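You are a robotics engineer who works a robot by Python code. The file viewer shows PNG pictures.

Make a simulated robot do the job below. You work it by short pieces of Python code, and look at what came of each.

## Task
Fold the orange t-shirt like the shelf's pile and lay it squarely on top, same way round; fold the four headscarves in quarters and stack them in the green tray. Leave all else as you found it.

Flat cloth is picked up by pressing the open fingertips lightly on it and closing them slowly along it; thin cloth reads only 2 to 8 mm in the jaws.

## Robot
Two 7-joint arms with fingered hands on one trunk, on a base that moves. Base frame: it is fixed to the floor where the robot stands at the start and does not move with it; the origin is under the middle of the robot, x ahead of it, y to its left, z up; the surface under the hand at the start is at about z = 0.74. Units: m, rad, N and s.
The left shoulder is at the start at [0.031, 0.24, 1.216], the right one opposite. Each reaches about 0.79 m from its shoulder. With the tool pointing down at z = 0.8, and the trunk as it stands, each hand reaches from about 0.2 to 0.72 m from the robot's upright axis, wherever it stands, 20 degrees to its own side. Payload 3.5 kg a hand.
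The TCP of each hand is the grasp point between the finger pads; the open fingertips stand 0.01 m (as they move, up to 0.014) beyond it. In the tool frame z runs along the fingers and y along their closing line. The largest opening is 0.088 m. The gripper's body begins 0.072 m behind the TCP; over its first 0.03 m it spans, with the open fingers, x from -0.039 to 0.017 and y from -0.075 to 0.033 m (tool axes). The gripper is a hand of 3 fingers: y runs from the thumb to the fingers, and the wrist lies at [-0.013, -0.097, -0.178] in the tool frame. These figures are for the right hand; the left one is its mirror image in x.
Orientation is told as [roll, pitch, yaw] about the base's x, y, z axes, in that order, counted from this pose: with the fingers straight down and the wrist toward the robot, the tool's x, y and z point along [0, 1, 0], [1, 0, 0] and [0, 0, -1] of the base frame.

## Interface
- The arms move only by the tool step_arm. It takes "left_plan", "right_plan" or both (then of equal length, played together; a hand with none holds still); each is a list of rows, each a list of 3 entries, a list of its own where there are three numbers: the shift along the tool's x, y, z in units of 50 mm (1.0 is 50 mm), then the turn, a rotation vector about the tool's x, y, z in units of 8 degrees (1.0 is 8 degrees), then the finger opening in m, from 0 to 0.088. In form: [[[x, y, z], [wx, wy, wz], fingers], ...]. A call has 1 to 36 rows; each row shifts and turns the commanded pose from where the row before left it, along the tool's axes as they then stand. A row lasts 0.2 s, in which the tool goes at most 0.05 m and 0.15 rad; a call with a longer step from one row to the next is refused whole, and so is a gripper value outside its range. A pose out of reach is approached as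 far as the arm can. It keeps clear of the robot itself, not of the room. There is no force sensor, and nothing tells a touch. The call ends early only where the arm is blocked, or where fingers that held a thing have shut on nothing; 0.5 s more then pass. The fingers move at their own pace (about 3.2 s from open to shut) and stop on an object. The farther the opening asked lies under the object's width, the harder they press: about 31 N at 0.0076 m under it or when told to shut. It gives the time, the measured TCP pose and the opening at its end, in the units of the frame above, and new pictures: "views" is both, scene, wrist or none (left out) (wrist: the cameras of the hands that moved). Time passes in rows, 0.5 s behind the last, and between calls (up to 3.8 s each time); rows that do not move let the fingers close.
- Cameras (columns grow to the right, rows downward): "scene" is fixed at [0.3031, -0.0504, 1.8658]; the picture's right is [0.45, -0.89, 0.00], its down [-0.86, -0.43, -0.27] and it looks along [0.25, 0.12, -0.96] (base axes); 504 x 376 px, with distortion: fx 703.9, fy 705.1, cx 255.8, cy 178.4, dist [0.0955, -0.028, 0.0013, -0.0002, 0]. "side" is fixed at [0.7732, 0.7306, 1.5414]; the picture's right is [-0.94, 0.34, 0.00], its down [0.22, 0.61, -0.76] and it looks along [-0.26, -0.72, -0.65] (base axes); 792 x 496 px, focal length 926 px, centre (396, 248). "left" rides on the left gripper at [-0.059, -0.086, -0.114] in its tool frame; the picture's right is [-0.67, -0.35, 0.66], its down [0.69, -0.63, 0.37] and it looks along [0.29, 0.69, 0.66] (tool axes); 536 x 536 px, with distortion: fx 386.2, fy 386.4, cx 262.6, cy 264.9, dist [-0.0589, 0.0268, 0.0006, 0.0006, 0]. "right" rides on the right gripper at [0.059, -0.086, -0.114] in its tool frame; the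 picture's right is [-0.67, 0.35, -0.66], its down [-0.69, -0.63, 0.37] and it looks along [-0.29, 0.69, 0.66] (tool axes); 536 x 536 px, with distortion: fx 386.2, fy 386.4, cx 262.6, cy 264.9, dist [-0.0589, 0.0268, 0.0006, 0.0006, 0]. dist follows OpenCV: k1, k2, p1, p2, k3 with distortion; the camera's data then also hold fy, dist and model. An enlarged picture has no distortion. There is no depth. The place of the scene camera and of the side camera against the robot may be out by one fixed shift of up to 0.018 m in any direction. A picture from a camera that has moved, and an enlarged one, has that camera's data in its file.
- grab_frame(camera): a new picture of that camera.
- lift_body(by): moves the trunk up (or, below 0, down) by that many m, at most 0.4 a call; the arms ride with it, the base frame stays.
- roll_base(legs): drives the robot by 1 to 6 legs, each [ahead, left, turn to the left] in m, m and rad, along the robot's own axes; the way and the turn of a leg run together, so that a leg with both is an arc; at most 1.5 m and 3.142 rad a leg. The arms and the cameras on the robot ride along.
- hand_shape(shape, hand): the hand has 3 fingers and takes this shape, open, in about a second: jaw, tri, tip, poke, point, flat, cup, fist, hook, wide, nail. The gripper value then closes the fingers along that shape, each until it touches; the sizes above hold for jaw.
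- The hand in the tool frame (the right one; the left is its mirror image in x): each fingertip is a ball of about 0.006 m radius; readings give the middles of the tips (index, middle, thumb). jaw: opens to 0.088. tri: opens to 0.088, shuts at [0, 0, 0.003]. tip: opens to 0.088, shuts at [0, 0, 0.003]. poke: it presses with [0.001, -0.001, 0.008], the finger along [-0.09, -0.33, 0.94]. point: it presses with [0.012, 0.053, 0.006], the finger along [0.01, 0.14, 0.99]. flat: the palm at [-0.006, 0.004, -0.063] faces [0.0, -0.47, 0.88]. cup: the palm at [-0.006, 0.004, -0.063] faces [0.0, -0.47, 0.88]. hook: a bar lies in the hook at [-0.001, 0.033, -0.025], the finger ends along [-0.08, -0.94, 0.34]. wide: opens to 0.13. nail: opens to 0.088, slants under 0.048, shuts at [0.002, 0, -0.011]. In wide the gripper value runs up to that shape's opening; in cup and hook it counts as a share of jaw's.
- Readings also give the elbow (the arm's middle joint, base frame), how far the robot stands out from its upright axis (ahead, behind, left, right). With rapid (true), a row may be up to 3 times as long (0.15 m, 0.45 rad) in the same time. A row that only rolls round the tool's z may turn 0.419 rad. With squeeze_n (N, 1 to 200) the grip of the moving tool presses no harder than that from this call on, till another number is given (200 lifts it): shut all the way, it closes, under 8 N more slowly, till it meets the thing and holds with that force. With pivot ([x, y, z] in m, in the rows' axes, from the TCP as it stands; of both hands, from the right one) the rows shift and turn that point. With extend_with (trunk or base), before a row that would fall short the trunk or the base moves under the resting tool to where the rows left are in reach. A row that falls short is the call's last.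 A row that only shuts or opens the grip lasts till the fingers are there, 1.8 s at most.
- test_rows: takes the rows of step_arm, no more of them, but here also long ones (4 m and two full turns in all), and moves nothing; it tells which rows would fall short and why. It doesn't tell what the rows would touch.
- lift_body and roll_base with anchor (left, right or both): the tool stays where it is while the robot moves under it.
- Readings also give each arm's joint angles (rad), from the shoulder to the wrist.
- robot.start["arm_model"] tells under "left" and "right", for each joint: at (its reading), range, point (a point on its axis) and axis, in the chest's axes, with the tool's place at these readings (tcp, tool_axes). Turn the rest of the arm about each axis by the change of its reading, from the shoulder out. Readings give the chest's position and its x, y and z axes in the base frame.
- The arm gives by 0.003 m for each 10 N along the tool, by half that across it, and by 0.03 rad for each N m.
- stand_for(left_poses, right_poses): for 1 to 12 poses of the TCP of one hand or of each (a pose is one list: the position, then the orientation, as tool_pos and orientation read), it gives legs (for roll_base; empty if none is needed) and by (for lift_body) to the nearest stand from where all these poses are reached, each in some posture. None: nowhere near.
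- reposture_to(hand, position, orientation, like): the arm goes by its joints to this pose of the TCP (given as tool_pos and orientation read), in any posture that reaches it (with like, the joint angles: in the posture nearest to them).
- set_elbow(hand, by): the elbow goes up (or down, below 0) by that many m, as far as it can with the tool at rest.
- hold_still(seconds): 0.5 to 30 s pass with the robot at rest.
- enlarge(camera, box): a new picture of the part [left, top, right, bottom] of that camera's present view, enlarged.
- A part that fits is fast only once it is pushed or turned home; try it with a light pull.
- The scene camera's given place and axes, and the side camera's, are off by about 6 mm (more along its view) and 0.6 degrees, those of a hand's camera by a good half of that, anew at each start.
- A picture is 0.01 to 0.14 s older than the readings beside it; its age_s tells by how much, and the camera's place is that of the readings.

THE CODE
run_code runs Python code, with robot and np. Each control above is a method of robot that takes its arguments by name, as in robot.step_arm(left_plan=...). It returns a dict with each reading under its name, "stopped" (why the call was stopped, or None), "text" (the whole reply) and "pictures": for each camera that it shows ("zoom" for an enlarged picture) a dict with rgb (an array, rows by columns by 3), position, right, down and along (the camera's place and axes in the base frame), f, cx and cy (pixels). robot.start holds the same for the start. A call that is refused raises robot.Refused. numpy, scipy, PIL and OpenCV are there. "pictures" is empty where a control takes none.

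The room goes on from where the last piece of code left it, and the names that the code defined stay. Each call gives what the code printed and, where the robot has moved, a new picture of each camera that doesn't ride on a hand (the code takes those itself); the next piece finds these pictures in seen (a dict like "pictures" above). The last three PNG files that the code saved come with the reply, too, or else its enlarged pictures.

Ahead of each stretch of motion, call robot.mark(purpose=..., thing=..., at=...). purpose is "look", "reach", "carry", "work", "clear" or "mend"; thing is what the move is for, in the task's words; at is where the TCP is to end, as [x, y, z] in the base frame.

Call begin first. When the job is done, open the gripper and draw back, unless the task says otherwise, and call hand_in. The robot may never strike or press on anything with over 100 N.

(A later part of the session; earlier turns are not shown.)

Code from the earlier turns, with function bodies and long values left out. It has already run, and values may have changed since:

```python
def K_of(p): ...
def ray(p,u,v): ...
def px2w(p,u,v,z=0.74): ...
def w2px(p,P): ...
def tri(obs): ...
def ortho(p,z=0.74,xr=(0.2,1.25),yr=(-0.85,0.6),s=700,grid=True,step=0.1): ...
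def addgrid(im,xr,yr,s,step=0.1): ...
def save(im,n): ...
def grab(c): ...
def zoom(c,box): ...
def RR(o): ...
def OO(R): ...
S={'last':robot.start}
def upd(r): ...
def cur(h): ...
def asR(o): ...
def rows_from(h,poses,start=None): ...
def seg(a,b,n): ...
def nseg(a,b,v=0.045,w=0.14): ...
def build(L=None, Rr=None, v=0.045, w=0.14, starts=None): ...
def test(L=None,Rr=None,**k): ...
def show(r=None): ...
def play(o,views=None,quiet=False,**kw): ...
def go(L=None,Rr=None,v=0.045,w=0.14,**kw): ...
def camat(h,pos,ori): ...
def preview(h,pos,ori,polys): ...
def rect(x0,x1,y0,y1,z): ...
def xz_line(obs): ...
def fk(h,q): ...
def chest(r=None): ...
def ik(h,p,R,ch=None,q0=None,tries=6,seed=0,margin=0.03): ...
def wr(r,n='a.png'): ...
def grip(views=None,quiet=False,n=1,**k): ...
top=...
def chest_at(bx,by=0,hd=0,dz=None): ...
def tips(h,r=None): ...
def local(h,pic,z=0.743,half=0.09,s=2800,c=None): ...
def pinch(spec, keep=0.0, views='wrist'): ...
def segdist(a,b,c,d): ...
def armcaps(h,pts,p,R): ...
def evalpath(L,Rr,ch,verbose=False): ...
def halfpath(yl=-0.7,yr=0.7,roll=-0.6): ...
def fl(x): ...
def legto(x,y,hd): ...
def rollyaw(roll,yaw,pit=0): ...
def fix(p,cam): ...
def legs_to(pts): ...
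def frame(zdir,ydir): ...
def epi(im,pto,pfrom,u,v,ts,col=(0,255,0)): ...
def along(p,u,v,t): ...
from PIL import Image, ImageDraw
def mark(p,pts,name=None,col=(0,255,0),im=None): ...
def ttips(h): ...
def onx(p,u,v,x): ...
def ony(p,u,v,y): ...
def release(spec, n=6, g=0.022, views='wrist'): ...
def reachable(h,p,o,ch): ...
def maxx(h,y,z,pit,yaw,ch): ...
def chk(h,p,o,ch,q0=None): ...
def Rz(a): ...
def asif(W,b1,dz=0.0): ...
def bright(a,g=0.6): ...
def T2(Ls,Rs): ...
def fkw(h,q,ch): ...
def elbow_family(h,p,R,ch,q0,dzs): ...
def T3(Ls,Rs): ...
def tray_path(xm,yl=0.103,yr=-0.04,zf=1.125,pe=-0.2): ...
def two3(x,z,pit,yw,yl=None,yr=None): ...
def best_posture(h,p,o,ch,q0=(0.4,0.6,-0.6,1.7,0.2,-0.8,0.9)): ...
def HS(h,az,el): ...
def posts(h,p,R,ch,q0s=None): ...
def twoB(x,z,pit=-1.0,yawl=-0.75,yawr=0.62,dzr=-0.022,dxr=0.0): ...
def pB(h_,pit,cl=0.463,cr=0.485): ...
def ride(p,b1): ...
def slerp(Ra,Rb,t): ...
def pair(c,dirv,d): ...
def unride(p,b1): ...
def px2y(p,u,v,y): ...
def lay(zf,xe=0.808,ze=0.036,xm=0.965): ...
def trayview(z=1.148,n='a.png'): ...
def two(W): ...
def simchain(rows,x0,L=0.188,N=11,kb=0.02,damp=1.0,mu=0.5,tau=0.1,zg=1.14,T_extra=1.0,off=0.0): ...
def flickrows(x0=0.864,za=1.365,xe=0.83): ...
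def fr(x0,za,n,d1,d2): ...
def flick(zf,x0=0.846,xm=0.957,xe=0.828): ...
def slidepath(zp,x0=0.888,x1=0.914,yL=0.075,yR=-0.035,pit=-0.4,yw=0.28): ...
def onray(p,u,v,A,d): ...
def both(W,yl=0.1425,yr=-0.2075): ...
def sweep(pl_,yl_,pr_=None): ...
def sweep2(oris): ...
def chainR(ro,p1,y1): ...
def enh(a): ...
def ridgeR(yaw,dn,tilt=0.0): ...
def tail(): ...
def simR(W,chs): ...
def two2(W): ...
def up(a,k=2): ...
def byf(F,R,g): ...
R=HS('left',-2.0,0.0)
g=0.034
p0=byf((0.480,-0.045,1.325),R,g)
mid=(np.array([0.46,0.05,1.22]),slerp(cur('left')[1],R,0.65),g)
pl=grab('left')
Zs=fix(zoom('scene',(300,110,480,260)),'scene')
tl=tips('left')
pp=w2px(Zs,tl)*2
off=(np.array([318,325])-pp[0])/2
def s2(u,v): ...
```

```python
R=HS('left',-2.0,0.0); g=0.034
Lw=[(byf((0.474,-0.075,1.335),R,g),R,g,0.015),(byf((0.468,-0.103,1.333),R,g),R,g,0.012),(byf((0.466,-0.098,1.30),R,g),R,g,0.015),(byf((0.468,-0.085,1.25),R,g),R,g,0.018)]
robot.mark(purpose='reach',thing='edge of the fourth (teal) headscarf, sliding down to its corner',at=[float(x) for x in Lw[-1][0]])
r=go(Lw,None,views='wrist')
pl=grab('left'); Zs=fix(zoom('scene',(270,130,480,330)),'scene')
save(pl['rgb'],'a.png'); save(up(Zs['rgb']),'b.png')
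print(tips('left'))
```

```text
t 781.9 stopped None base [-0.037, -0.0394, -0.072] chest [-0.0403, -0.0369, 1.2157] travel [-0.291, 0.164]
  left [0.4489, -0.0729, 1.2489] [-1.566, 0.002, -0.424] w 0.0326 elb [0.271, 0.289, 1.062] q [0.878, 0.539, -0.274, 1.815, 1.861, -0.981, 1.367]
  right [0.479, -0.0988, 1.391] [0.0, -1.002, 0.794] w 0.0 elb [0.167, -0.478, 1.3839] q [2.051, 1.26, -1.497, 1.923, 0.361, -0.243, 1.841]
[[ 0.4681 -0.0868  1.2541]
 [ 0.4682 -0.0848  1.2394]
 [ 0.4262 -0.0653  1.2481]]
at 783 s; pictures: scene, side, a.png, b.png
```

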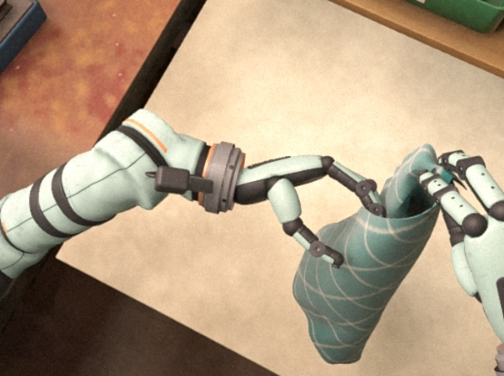

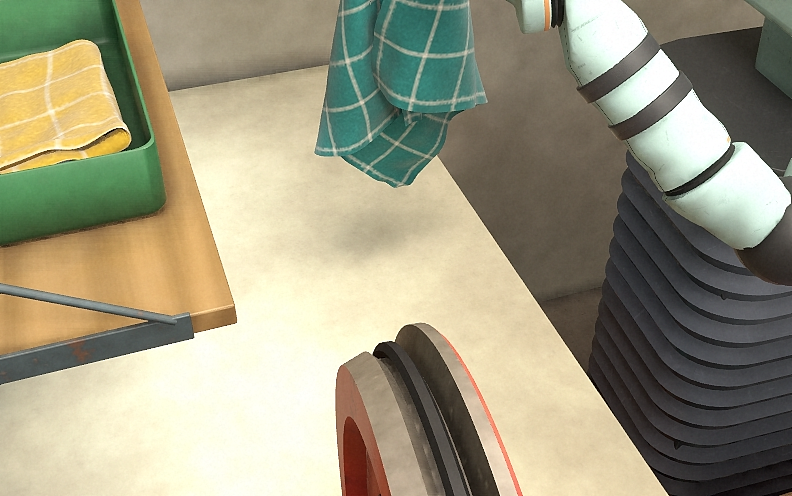

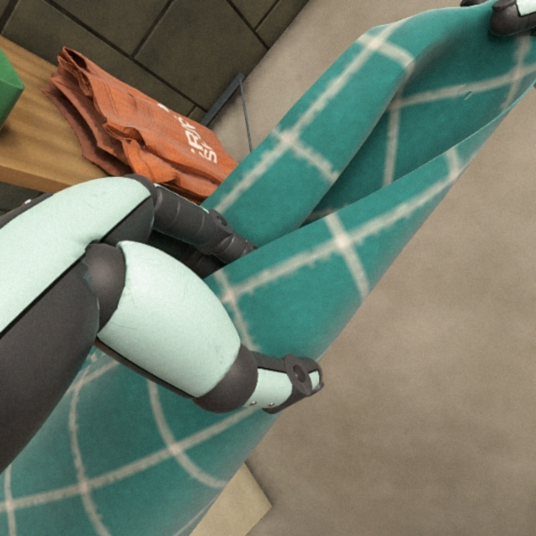

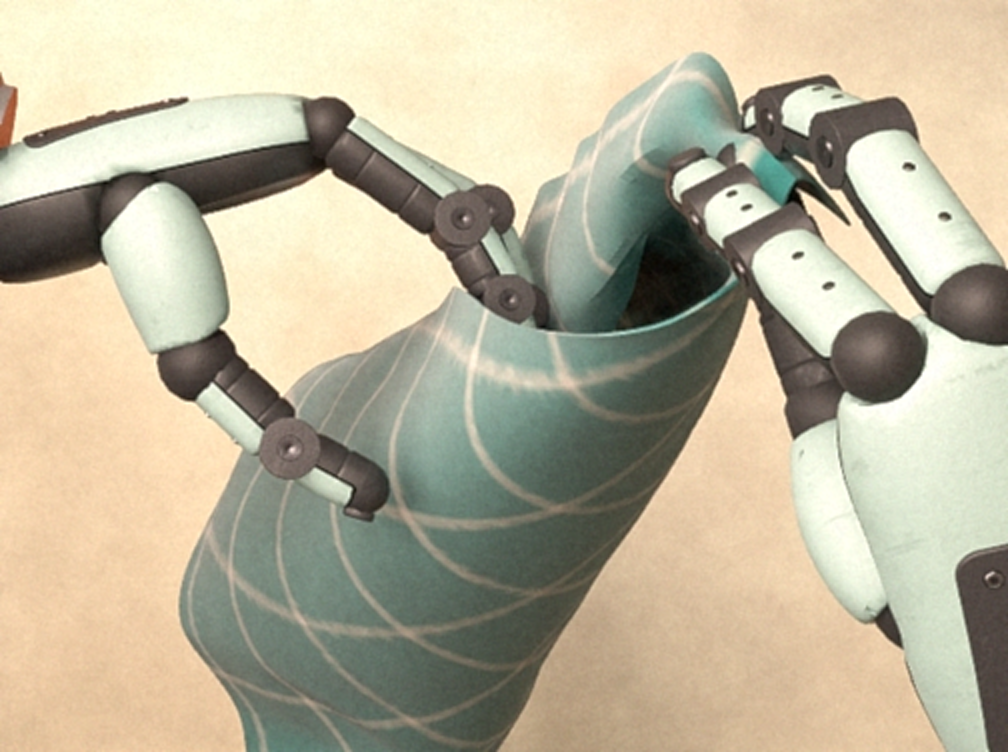

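```python
R=HS('left',-1.9,0.0); R2=HS('left',-1.75,0.05); g=0.034
Lw=[(byf((0.470,-0.070,1.19),R,g),R,g,0.02),(byf((0.472,-0.056,1.13),R2,g),R2,g,0.02),(byf((0.473,-0.048,1.09),R2,g),R2,g,0.015)]
print(T3(Lw,None))
robot.mark(purpose='reach',thing='corner of the fourth (teal) headscarf, sliding down its edge',at=[float(x) for x in Lw[-1][0]])
r=go(Lw,None,views='wrist')
print(tips('left'))
```

```text
every row is in reach
t 787.0 stopped None base [-0.037, -0.0394, -0.072] chest [-0.0408, -0.0369, 1.2152] travel [-0.291, 0.164]
  left [0.4497, -0.0422, 1.09] [-1.625, 0.003, -0.183] w 0.0326 elb [0.159, 0.292, 0.961] q [0.421, 0.414, -0.274, 1.881, 1.648, -0.737, 1.021]
  right [0.4788, -0.0988, 1.391] [0.0, -1.002, 0.794] w 0.0 elb [0.167, -0.478, 1.3839] q [2.053, 1.26, -1.499, 1.922, 0.361, -0.241, 1.84]
[[ 0.4717 -0.0509  1.0955]
 [ 0.4712 -0.0497  1.0807]
 [ 0.4259 -0.0403  1.0894]]
at 787 s; pictures: scene, side
```

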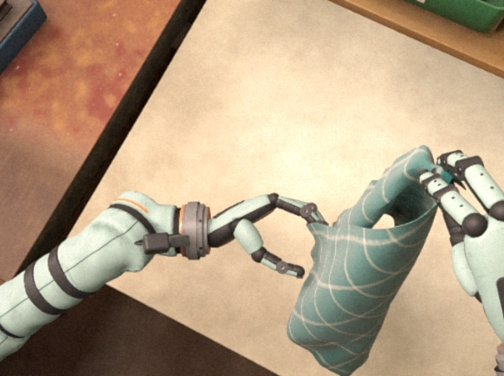

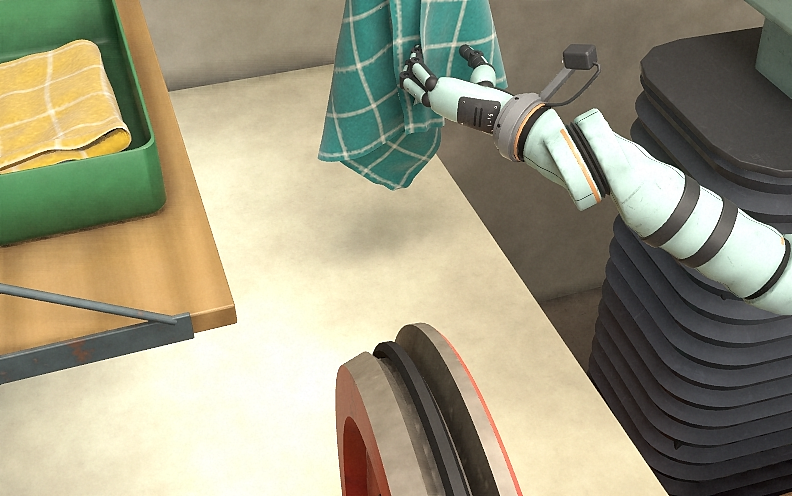

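```python
pl=grab('left'); Zs=fix(zoom('scene',(230,170,440,370)),'scene'); Zd=fix(zoom('side',(290,0,560,200)),'side')
save(pl['rgb'],'a.png'); save(up(Zs['rgb']),'b.png'); save(Zd['rgb'],'c.png')
```

```text
at 788 s; pictures: a.png, b.png, c.png
```

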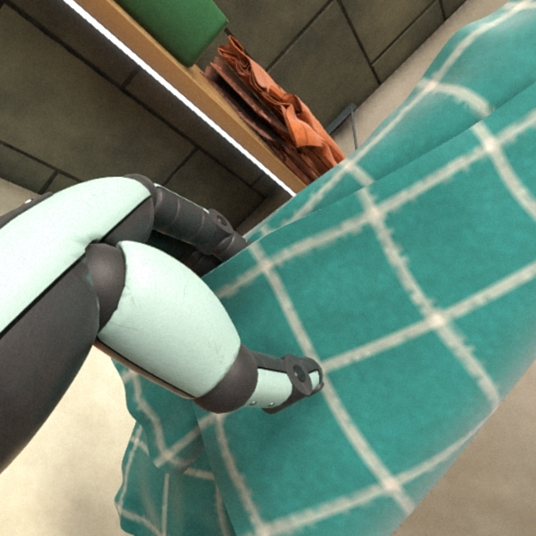

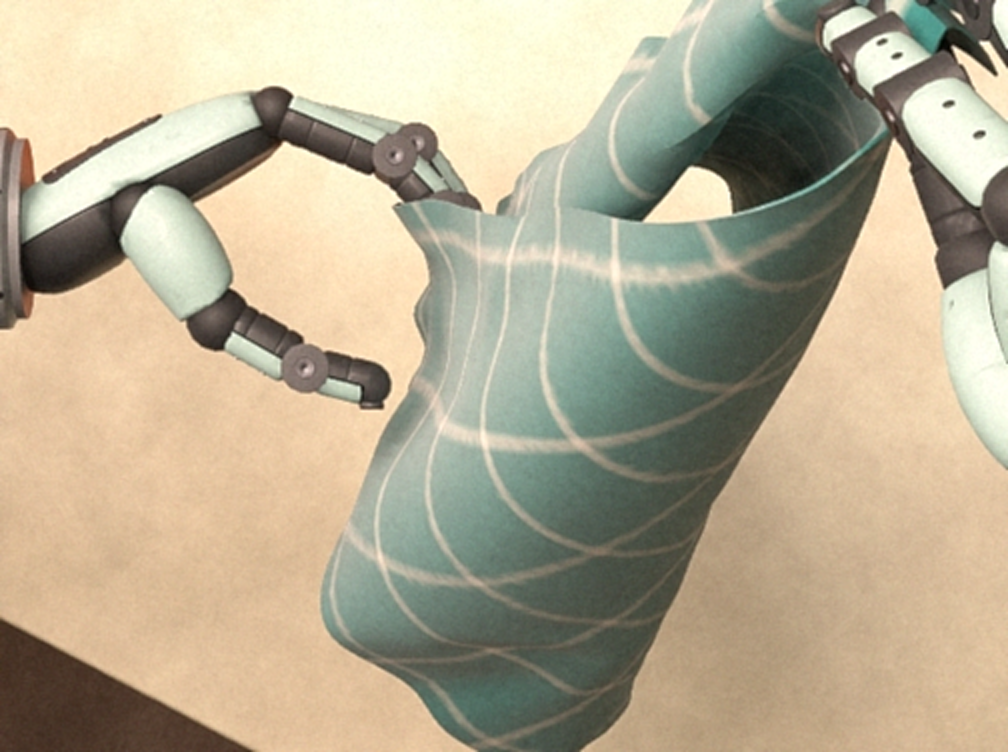

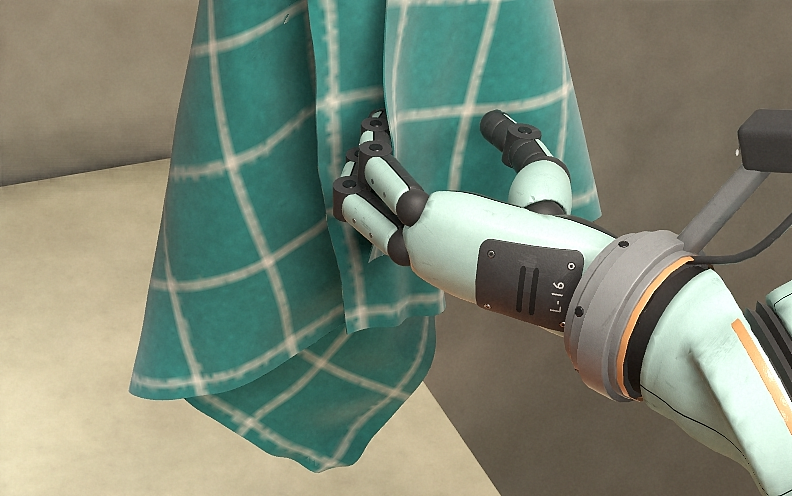

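```python
tl=tips('left'); pp=w2px(Zs,tl)*2; pd=w2px(Zd,tl); print(pp,pd)
off=(np.array([370,383])-pp[2])/2; offd=np.array([493,123])-pd[2]; print(off,offd)
def s2(u,v): return np.array([u,v])/2-off
def d2(u,v): return np.array([u,v])-offd
Pc,r=tri([(Zs,*s2(395,206)),(Zd,*d2(369,261))]);print('corner',Pc.round(3),r.round(4),np.linalg.norm(Pc-cur('right')[0]))
for a,b,c,n in (((452,245),(268,268),(397,124),'k7 edge'),((440,428),(324,372),(470,112),'k7 second'),((480,250),(377,213),None,'k6 edge'),((487,440),(437,318),None,'k6 second'),((430,395),(213,413),None,'k8 second')):
    o=[(Zs,*s2(*a)),(pl,*b)]+([(Zd,*d2(*c))] if c else [])
    P,r=tri(o);print(n,P.round(3),r.round(4))
print(tl)
```

```text
[[443.0745 246.1552]
 [434.6495 255.9018]
 [340.93   372.3589]] [[395.2114 120.2218]
 [396.7395 154.0345]
 [509.6446 127.0889]]
[14.535   5.3205] [-16.6446  -4.0889]
corner [ 0.486 -0.022  1.047] [0. 0.] 0.35212226721162254
k7 edge [ 0.471 -0.041  1.1  ] [0.0035 0.0039 0.0043]
k7 second [ 0.428 -0.062  1.088] [0.0049 0.0061 0.0037]
k6 edge [ 0.464 -0.052  1.149] [0.0016 0.0016]
k6 second [ 0.422 -0.076  1.138] [0.0036 0.0036]
k8 second [ 0.443 -0.056  1.038] [0.0042 0.0042]
[[ 0.4717 -0.0509  1.0955]
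 [ 0.4712 -0.0497  1.0807]
 [ 0.4259 -0.0403  1.0894]]
at 788 s; pictures: none, as the robot has not moved
```

```python
R2=HS('left',-1.8,0.05); g=0.033
p=byf((0.4725,-0.047,1.069),R2,g)
robot.mark(purpose='reach',thing='corner of the fourth (teal) headscarf',at=[float(x) for x in p])
r=pinch({'left':(p,R2,g)},keep=-1.0)
pl=grab('left'); Zs=fix(zoom('scene',(230,170,440,370)),'scene'); Zd=fix(zoom('side',(290,0,560,200)),'side')
save(pl['rgb'],'a.png'); save(up(Zs['rgb']),'b.png'); save(Zd['rgb'],'c.png')
print(np.linalg.norm(cur('left')[0]-cur('right')[0]), ttips('left'))
```

```text
t 790.2 stopped None base [-0.037, -0.0394, -0.072] chest [-0.0407, -0.037, 1.2152] travel [-0.291, 0.164]
  left [0.4684, -0.0428, 1.0691] [-1.62, 0.002, -0.232] w 0.0 elb [0.171, 0.282, 0.964] q [0.463, 0.389, -0.265, 1.73, 1.841, -0.801, 0.824]
  right [0.4789, -0.099, 1.3909] [0.0, -1.002, 0.794] w 0.0 elb [0.167, -0.478, 1.3839] q [2.053, 1.26, -1.499, 1.922, 0.361, -0.241, 1.84]
0.32683930302214276 [[-0.0049 -0.0003  0.0029]
 [ 0.0088 -0.002   0.0023]
 [ 0.0008 -0.0068  0.0037]]
at 791 s; pictures: scene, side, a.png, b.png, c.png
```

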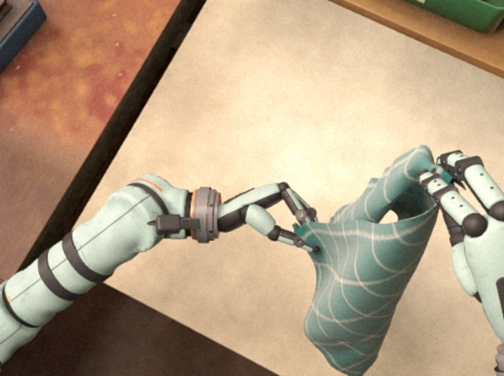

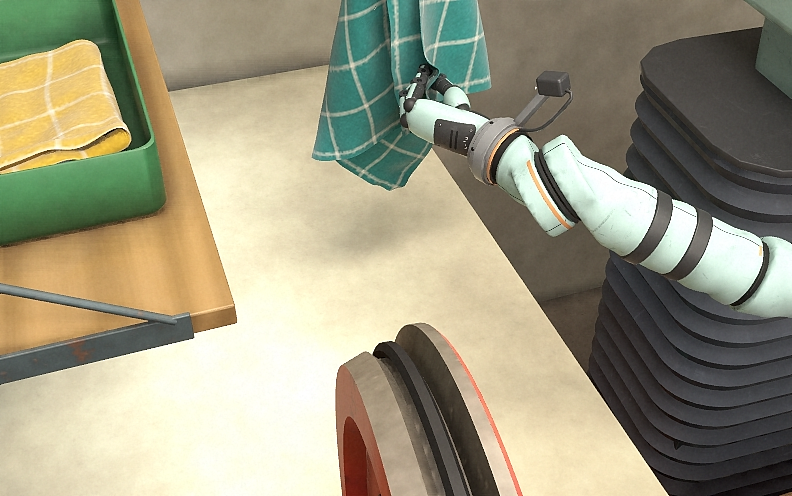

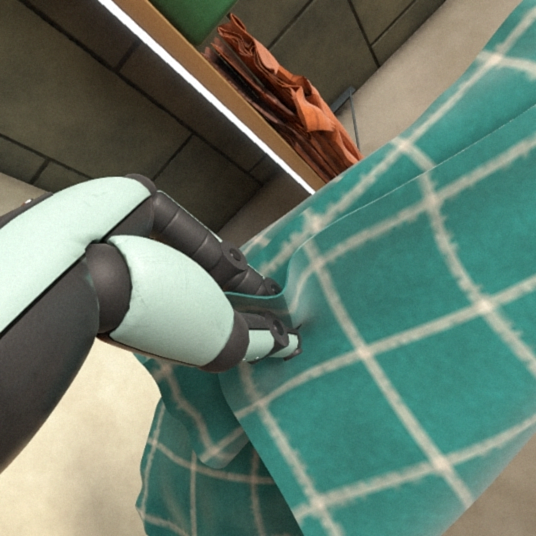

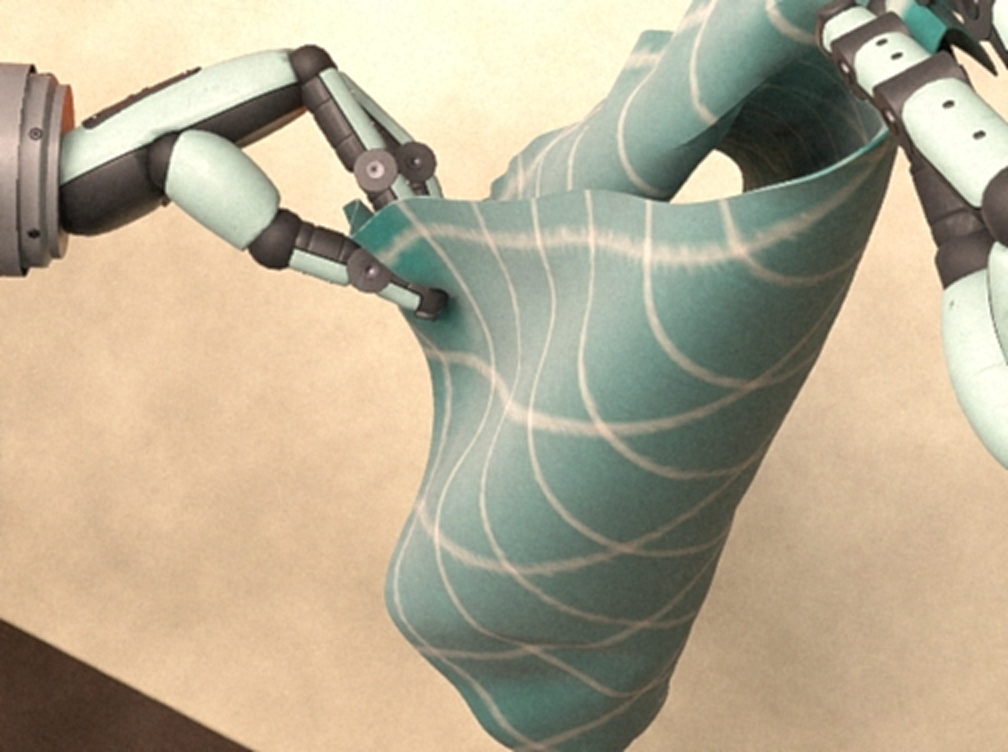

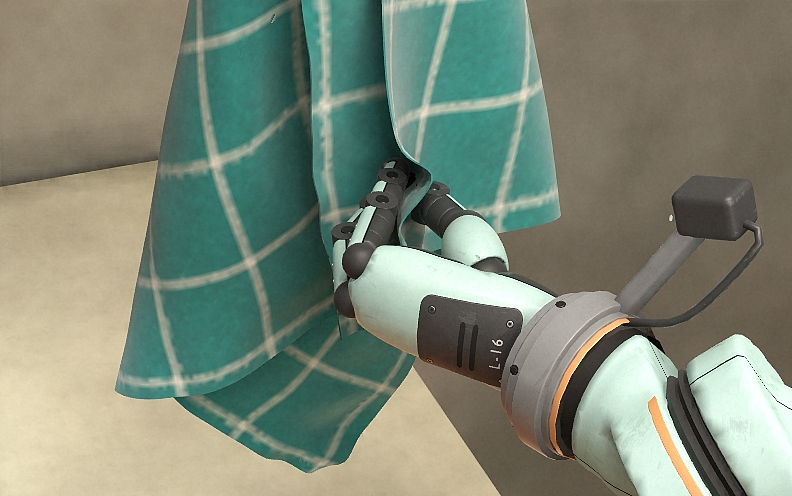

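```python
pl0,Rl0,_=cur('left'); pr0,Rr0,_=cur('right')
c0=(pl0+pr0)/2; u0=(pl0-pr0); d0=np.linalg.norm(u0); u0/=d0
c1=np.array([0.40,-0.0325,1.19]); u1=np.array([0,1.0,0]); d1=0.333
Rl1=RR((0,-1,-0.75)); Rr1=RR((0,-1,0.62))
ang=np.arccos(u0@u1)
Lw=[];Rw=[]
for t in (0.17,0.34,0.5,0.67,0.84,1.0):
    u=(np.sin((1-t)*ang)*u0+np.sin(t*ang)*u1)/np.sin(ang)
    c=c0+(c1-c0)*t+np.array([0,0,0.03*np.sin(np.pi*t)])
    a,b=pair(c,u,d0-0.004*np.sin(np.pi*t)+(d1-d0)*t**2)
    Lw.append((a,slerp(Rl0,Rl1,t),0,0.025));Rw.append((b,slerp(Rr0,Rr1,t),0,0.025));print(a.round(3),b.round(3))
print(T3(Lw,Rw)); print(evalpath(Lw,Rw,chest()))
```

```text
[0.456 0.    1.09 ] [ 0.466 -0.129  1.387]
[0.444 0.04  1.114] [ 0.453 -0.156  1.372]
[0.433 0.072 1.136] [ 0.44  -0.176  1.344]
[0.422 0.101 1.156] [ 0.427 -0.191  1.302]
[0.411 0.122 1.174] [ 0.413 -0.199  1.247]
[0.4   0.134 1.19 ] [ 0.4   -0.199  1.19 ]
every row is in reach
[(np.float64(0.0), np.float64(0.0), np.float64(0.275)), (np.float64(0.0), np.float64(0.0), np.float64(0.274)), (np.float64(0.0), np.float64(0.0), np.float64(0.274)), (np.float64(0.0), np.float64(0.0), np.float64(0.276)), (np.float64(0.0), np.float64(0.0), np.float64(0.279)), (np.float64(0.0), np.float64(0.0), np.float64(0.283))]
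at 791 s; pictures: scene, side
```

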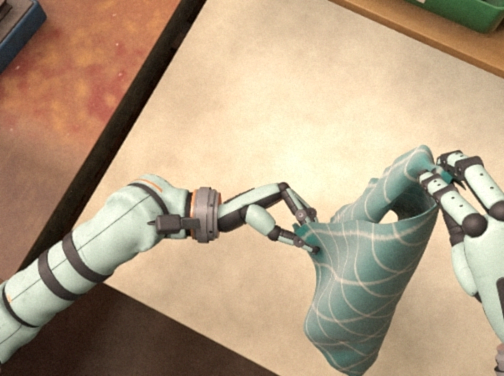

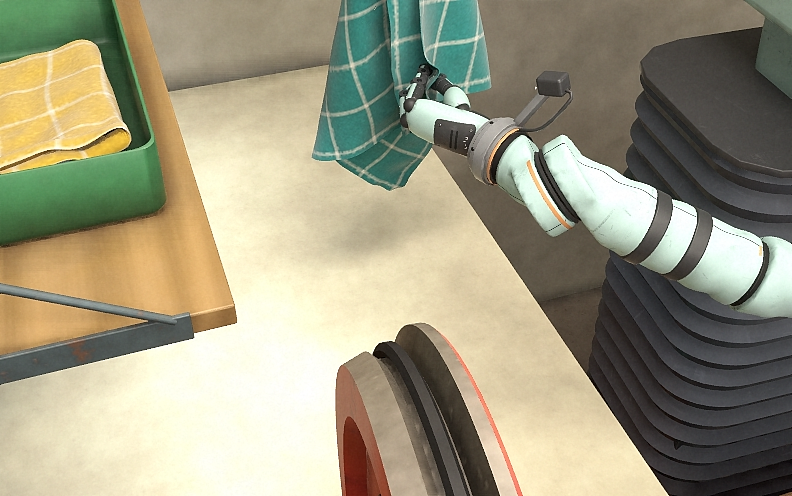

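```python
robot.mark(purpose='work',thing='fourth (teal) headscarf: spread it between both hands',at=[float(x) for x in Lw[-1][0]])
r=go(Lw,Rw,w=0.1)
```

```text
t 795.7 stopped None base [-0.037, -0.0394, -0.072] chest [-0.0419, -0.0366, 1.2151] travel [-0.291, 0.164]
  left [0.3982, 0.1344, 1.1892] [-0.007, -1.007, -0.74] w 0.0 elb [0.092, 0.404, 1.003] q [0.176, 0.754, 0.258, 2.454, 1.372, -0.857, 0.257]
  right [0.4014, -0.1997, 1.1903] [0.002, -0.993, 0.625] w 0.0 elb [0.088, -0.562, 1.27] q [1.206, 1.581, -1.211, 2.459, -0.377, -0.63, 2.302]
at 796 s; pictures: scene, side
```

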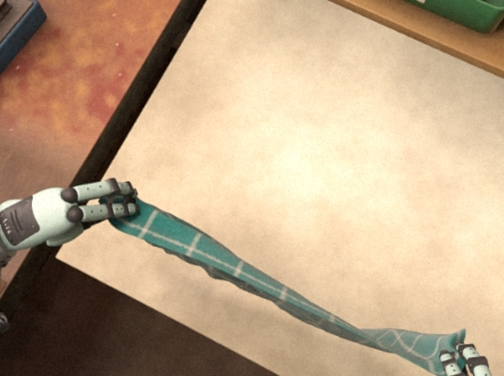

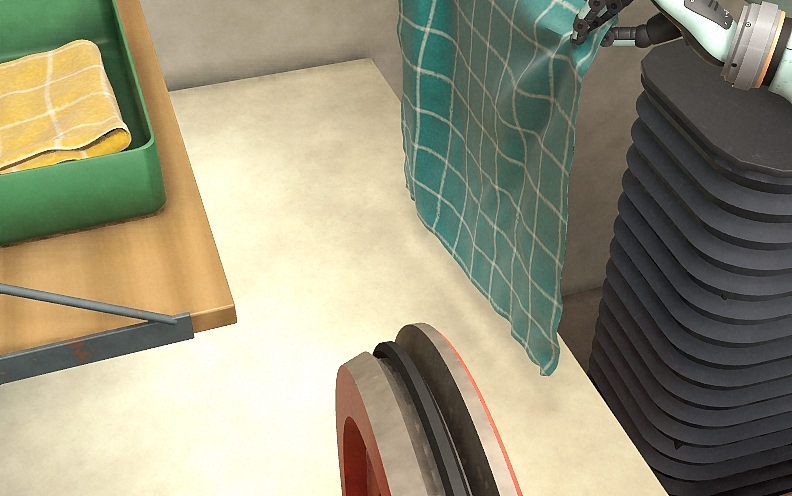

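```python
sc=fix(grab('scene'),'scene'); sd=fix(grab('side'),'side'); pl=grab('left'); pr=grab('right')
W=Image.new('RGB',(1330,1040))
W.paste(Image.fromarray(sc['rgb']),(0,0));W.paste(Image.fromarray(sd['rgb']),(520,0));W.paste(Image.fromarray(pl['rgb']),(0,500));W.paste(Image.fromarray(pr['rgb']),(560,500))
W.save('a.png')
```

```text
at 801 s; pictures: a.png
```

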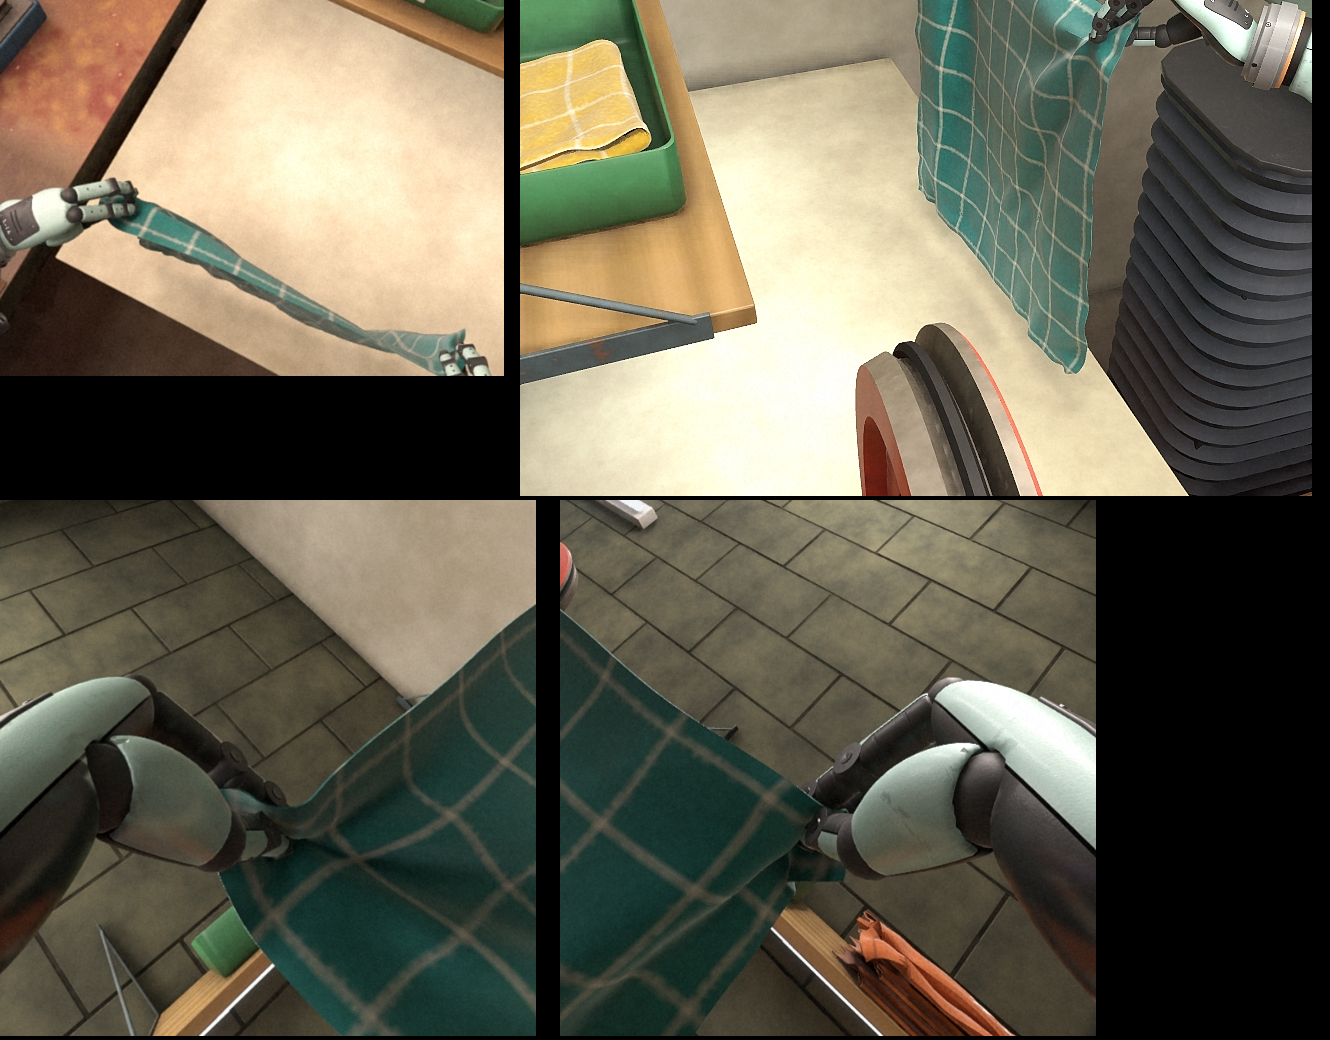

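```python
Zs=fix(zoom('scene',(330,270,504,376)),'scene'); Zd=fix(zoom('side',(370,0,620,390)),'side'); zr=zoom('right',(100,250,380,536))
save(up(Zs['rgb']),'a.png'); save(up(Zd['rgb'],1.6),'b.png'); save(bright(zr['rgb'],2.0) if 0 else np.clip(zr['rgb'].astype(float)*2.2,0,255).astype(np.uint8),'c.png')
sd=fix(grab('side'),'side')
for uv in ((552,373),(400,190)):
    for x in (0.39,0.40,0.41):
        o=np.array(sd['position']);rr=ray(sd,uv[0]+6,uv[1]+3);print(uv,(o+rr*(x-o[0])/rr[0]).round(3))
```

```text
(552, 373) [0.39  0.152 0.792]
(552, 373) [0.4   0.167 0.811]
(552, 373) [0.41  0.181 0.83 ]
(400, 190) [ 0.39  -0.318  0.706]
(400, 190) [ 0.4   -0.291  0.727]
(400, 190) [ 0.41  -0.265  0.749]
at 801 s; pictures: a.png, b.png, c.png
```

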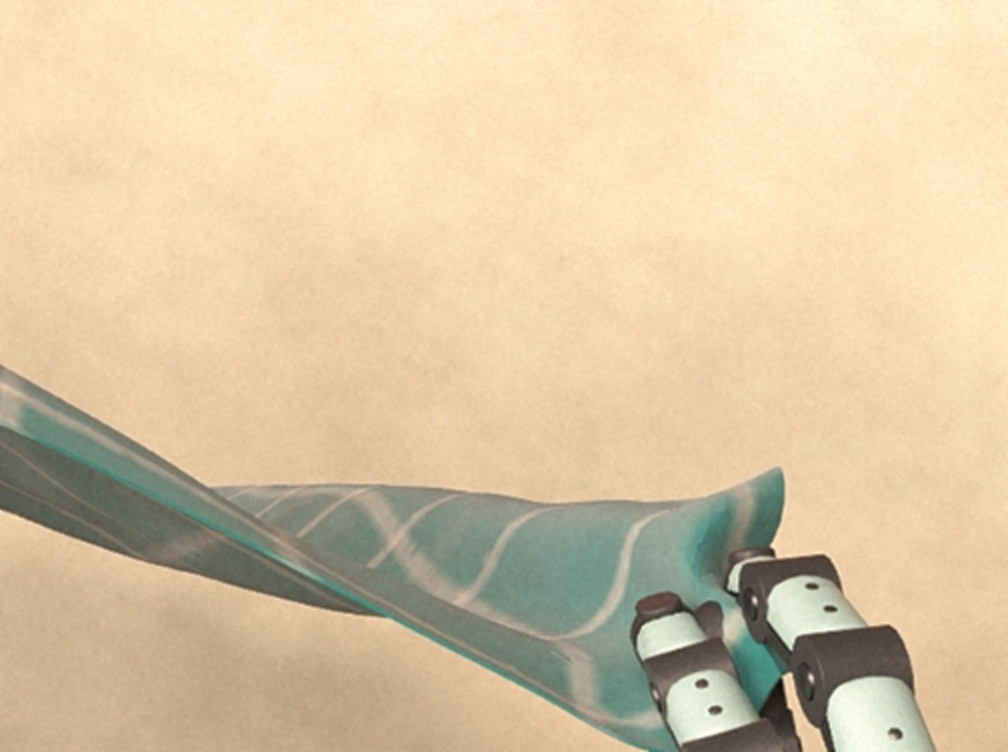

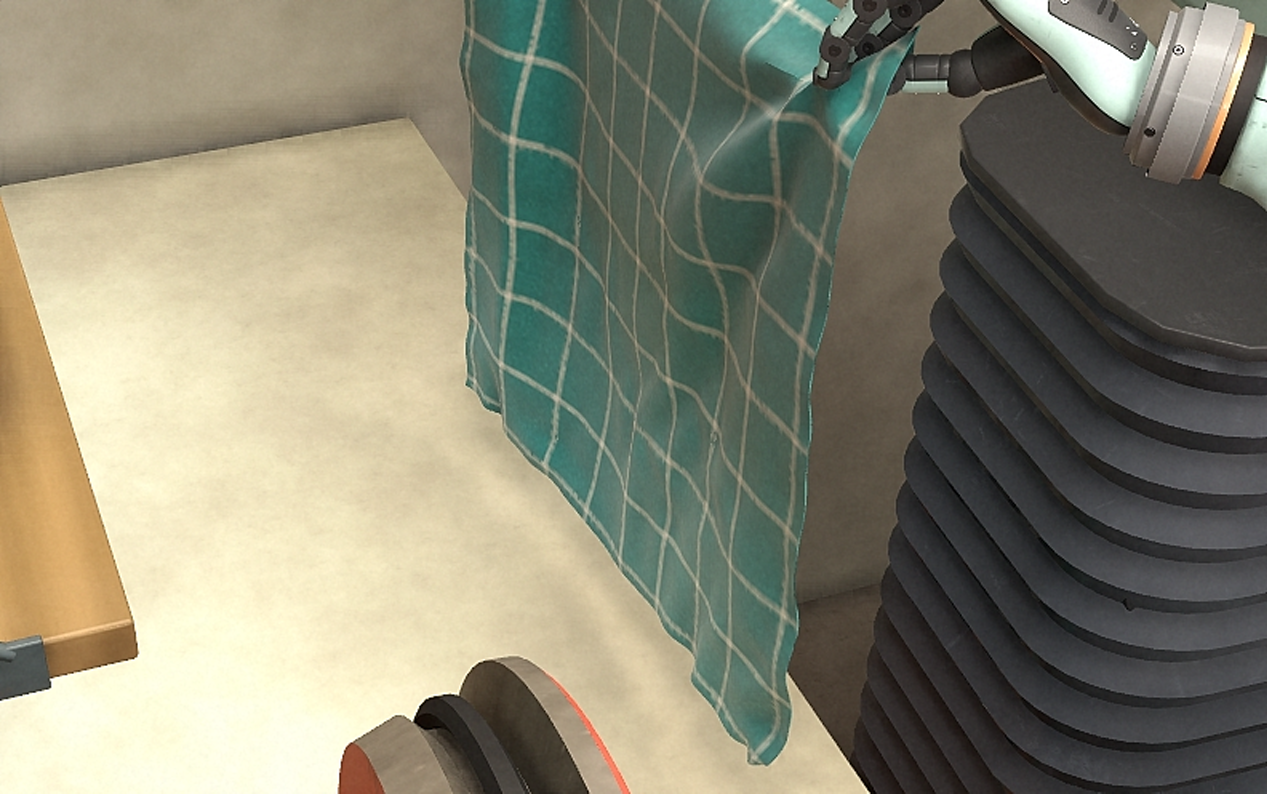

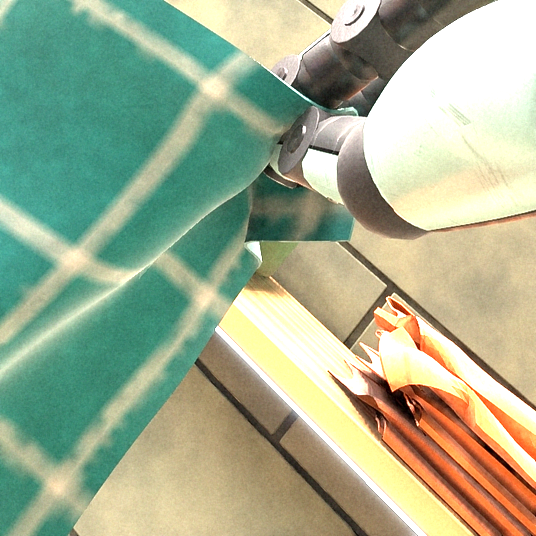

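```python
def sweep3(oris,yl=0.136,yr=-0.2):
    P=[(0.46,1.10),(0.55,1.011),(0.64,0.922),(0.55,0.85),(0.466,0.766)]
    L=[((x,yl,z-(0.008 if i<3 else 0)),(0,p,y),0,0.025) for i,((x,z),(p,y)) in enumerate(zip(P,oris+[(-0.8,-0.75),(-0.8,-0.75)]))]
    R=[((x,yr,z+(0.008 if i<3 else 0)),(0,p,0.62),0,0.025) for i,((x,z),p) in enumerate(zip(P,(-0.85,-0.85,-0.9,-0.85,-0.8)))]
    return L,R
for oris in ([(-0.9,-0.75),(-0.9,-0.75),(-0.9,-0.75)],[(-0.45,-0.55),(-0.33,-0.85),(-0.7,-0.85)]):
    Lw,Rw=sweep3(oris); print(T3(Lw[:3],Rw[:3])); print(T3(Lw,Rw))
```

```text
every row is in reach
every row is in reach
every row is in reach
every row is in reach
at 801 s; pictures: scene, side
```

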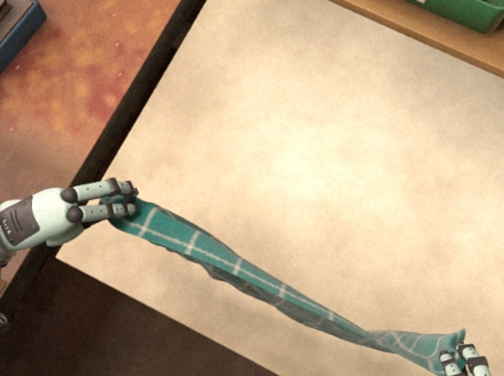

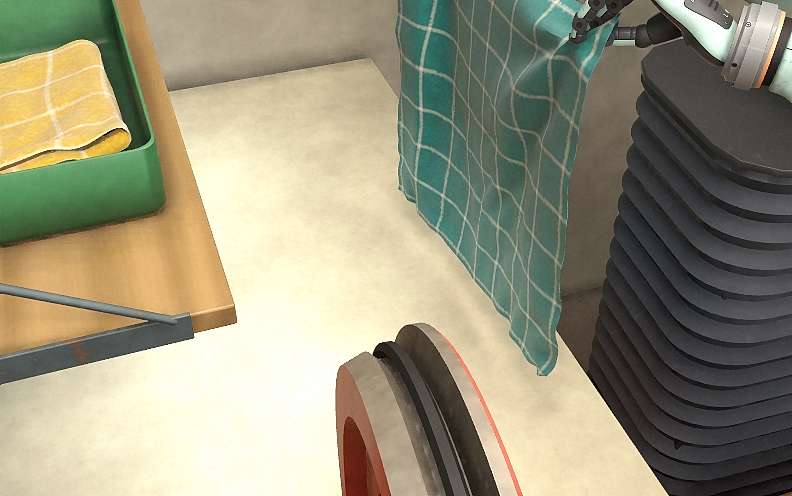

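```python
Lw,Rw=sweep3([(-0.9,-0.75),(-0.9,-0.75),(-0.9,-0.75)])
robot.mark(purpose='work',thing='fourth (teal) headscarf: lay its lower half on the table for the first fold',at=[float(x) for x in Lw[2][0]])
r=go(Lw[:3],Rw[:3],w=0.1)
sc,sd=top('a.png',xr=(0.25,0.8),yr=(-0.35,0.3),s=1400)
```

```text
t 805.3 stopped None base [-0.037, -0.0394, -0.072] chest [-0.0389, -0.0365, 1.2152] travel [-0.291, 0.164]
  left [0.6417, 0.1368, 0.9138] [0.003, -0.899, -0.754] w 0.0 elb [0.217, 0.263, 0.991] q [0.634, 0.332, 0.127, 0.937, 2.075, -0.925, -1.361]
  right [0.6418, -0.2009, 0.9306] [-0.01, -0.902, 0.627] w 0.0 elb [0.199, -0.352, 1.01] q [0.756, 0.318, -0.26, 0.913, -1.18, 0.564, 1.335]
at 806 s; pictures: scene, side, a.png
```

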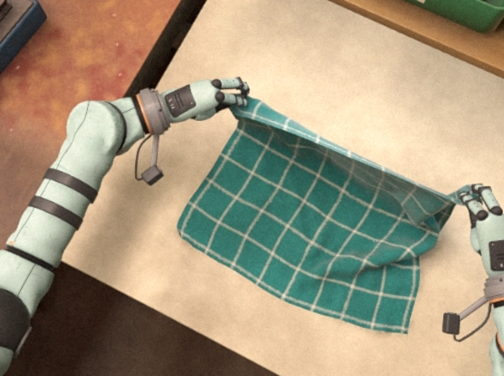

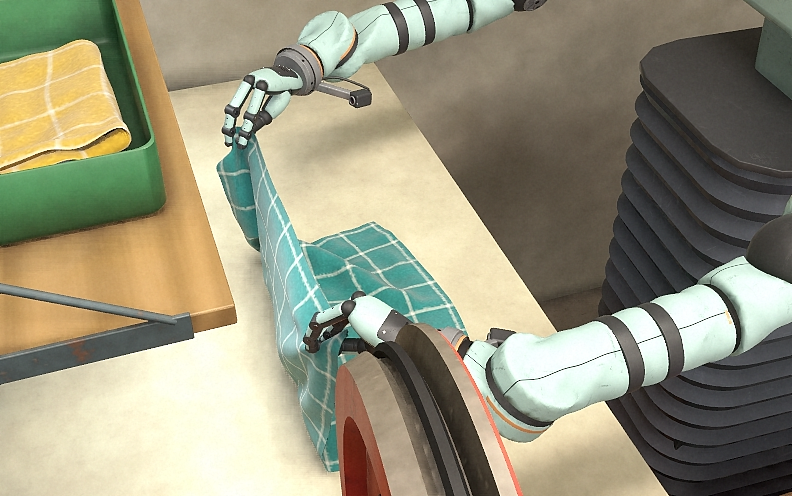

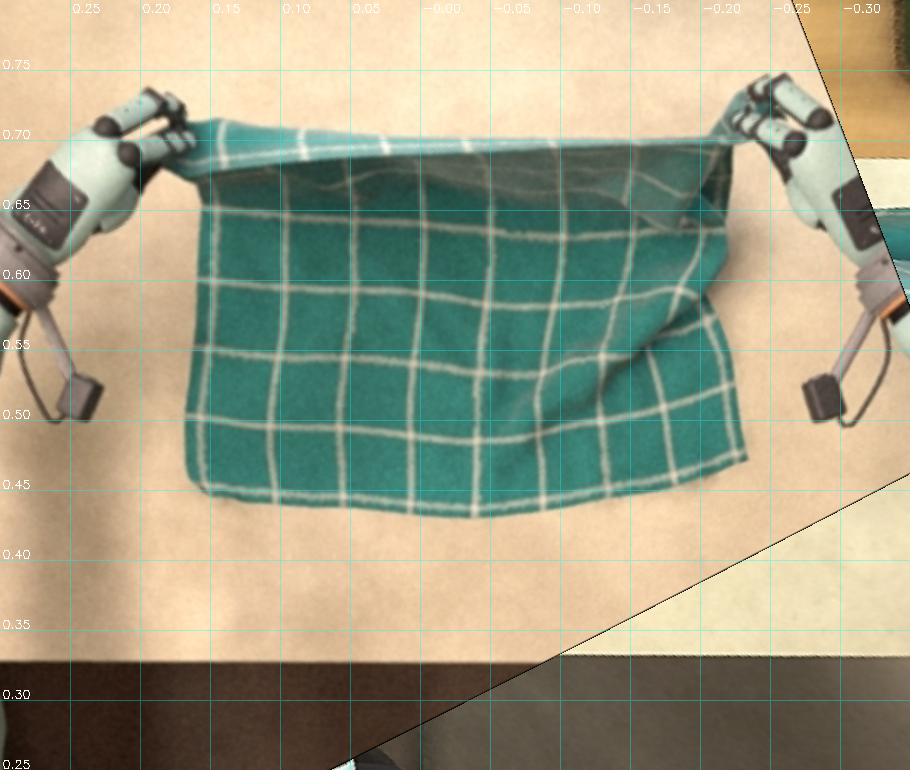

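```python
Za=fix(zoom('scene',(160,190,260,265)),'scene'); Zb=fix(zoom('scene',(300,190,480,345)),'scene'); Zd=fix(zoom('side',(200,130,480,400)),'side')
save(up(Za['rgb'],1.5),'a.png'); save(up(Zb['rgb']),'b.png'); save(up(Zd['rgb'],1.4),'c.png')
```

```text
at 812 s; pictures: a.png, b.png, c.png
```

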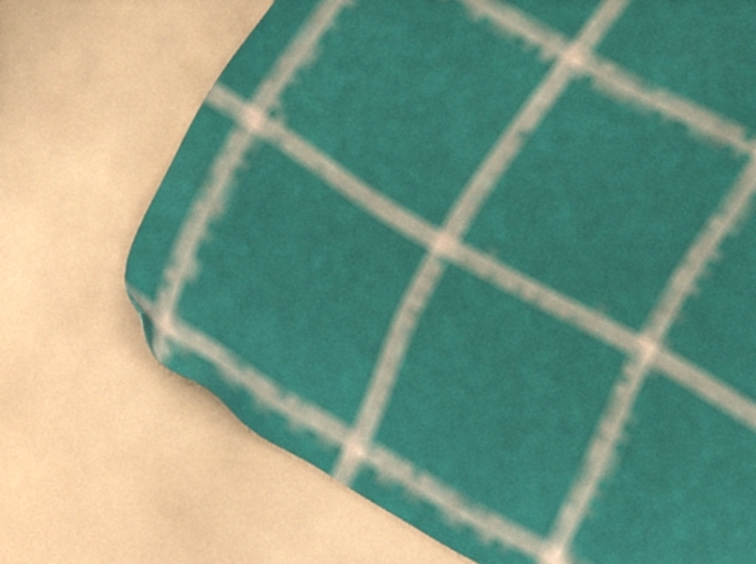

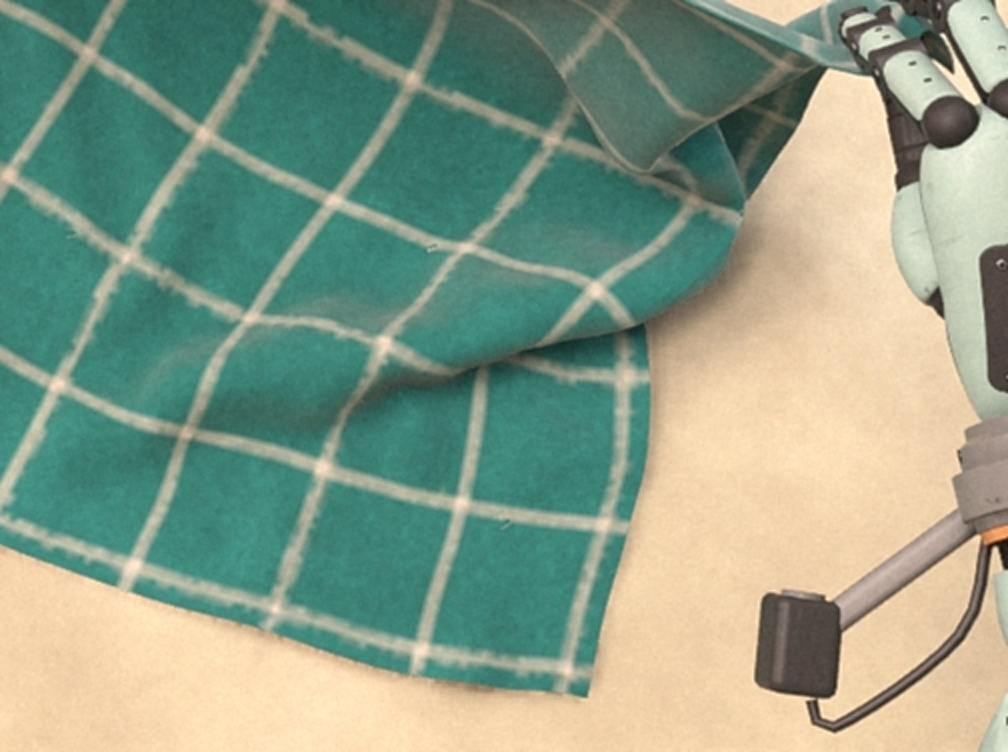

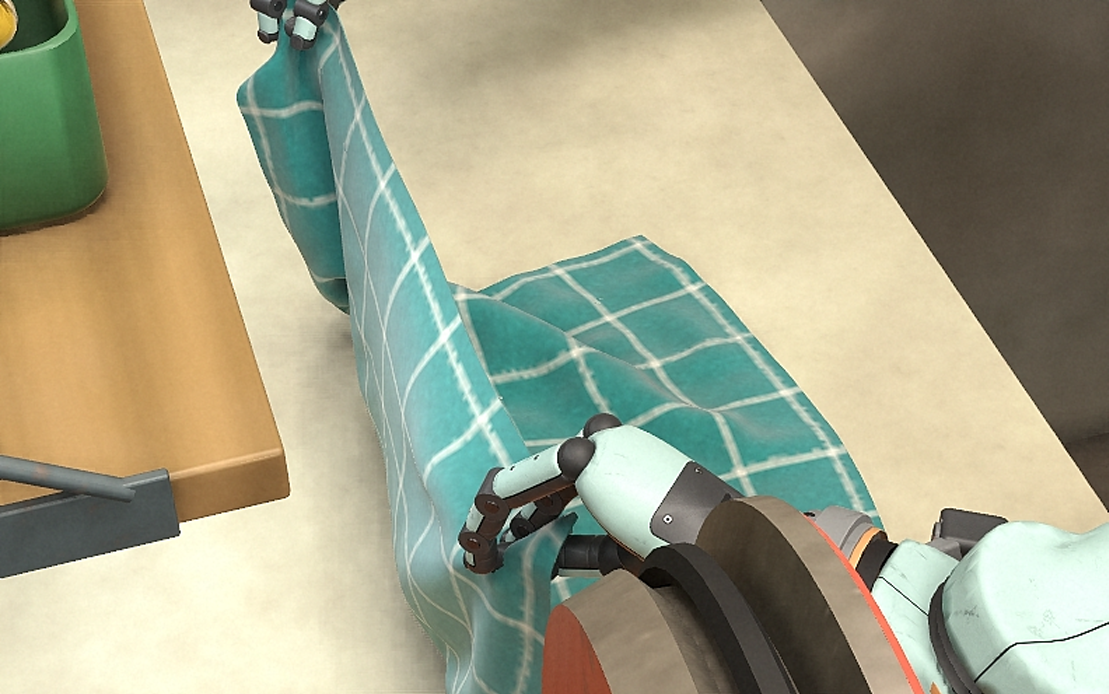

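```python
def sw(W,yl=0.136,yr=-0.2):
    return [((x,yl,z-dz),(0,pL,-yL),0,v) for x,z,dz,pL,yL,pR,yR,v in W],[((x,yr,z+dz),(0,pR,yR),0,v) for x,z,dz,pL,yL,pR,yR,v in W]
for pR,yR in ((-0.3,0.3),(-0.45,0.35),(-0.6,0.4)):
    W=[(0.615,1.0,0.008,-0.8,0.7,(-0.9+pR)/2,(0.62+yR)/2,0.025),(0.59,1.08,0.008,-0.7,0.65,pR,yR,0.025),(0.63,1.01,0.008,-0.75,0.65,pR,yR,0.025),(0.675,0.925,0.008,-0.85,0.7,min(pR,-0.55),yR,0.025)]
    Lw,Rw=sw(W); print(pR,yR,T3(Lw,Rw))
print({k:v for k,v in S['last'].items() if 'out' in k or 'stand' in k})
```

```text
-0.3 0.3 every row is in reach
-0.45 0.35 every row is in reach
-0.6 0.4 every row is in reach
{"left joints allow a turn about the tool's z of": [0.524, -0.524], "right joints allow a turn about the tool's z of": [3.142, -0.524], 'stands out': [0.71, 0.25, 0.42, 0.36]}
at 817 s; pictures: scene, side
```

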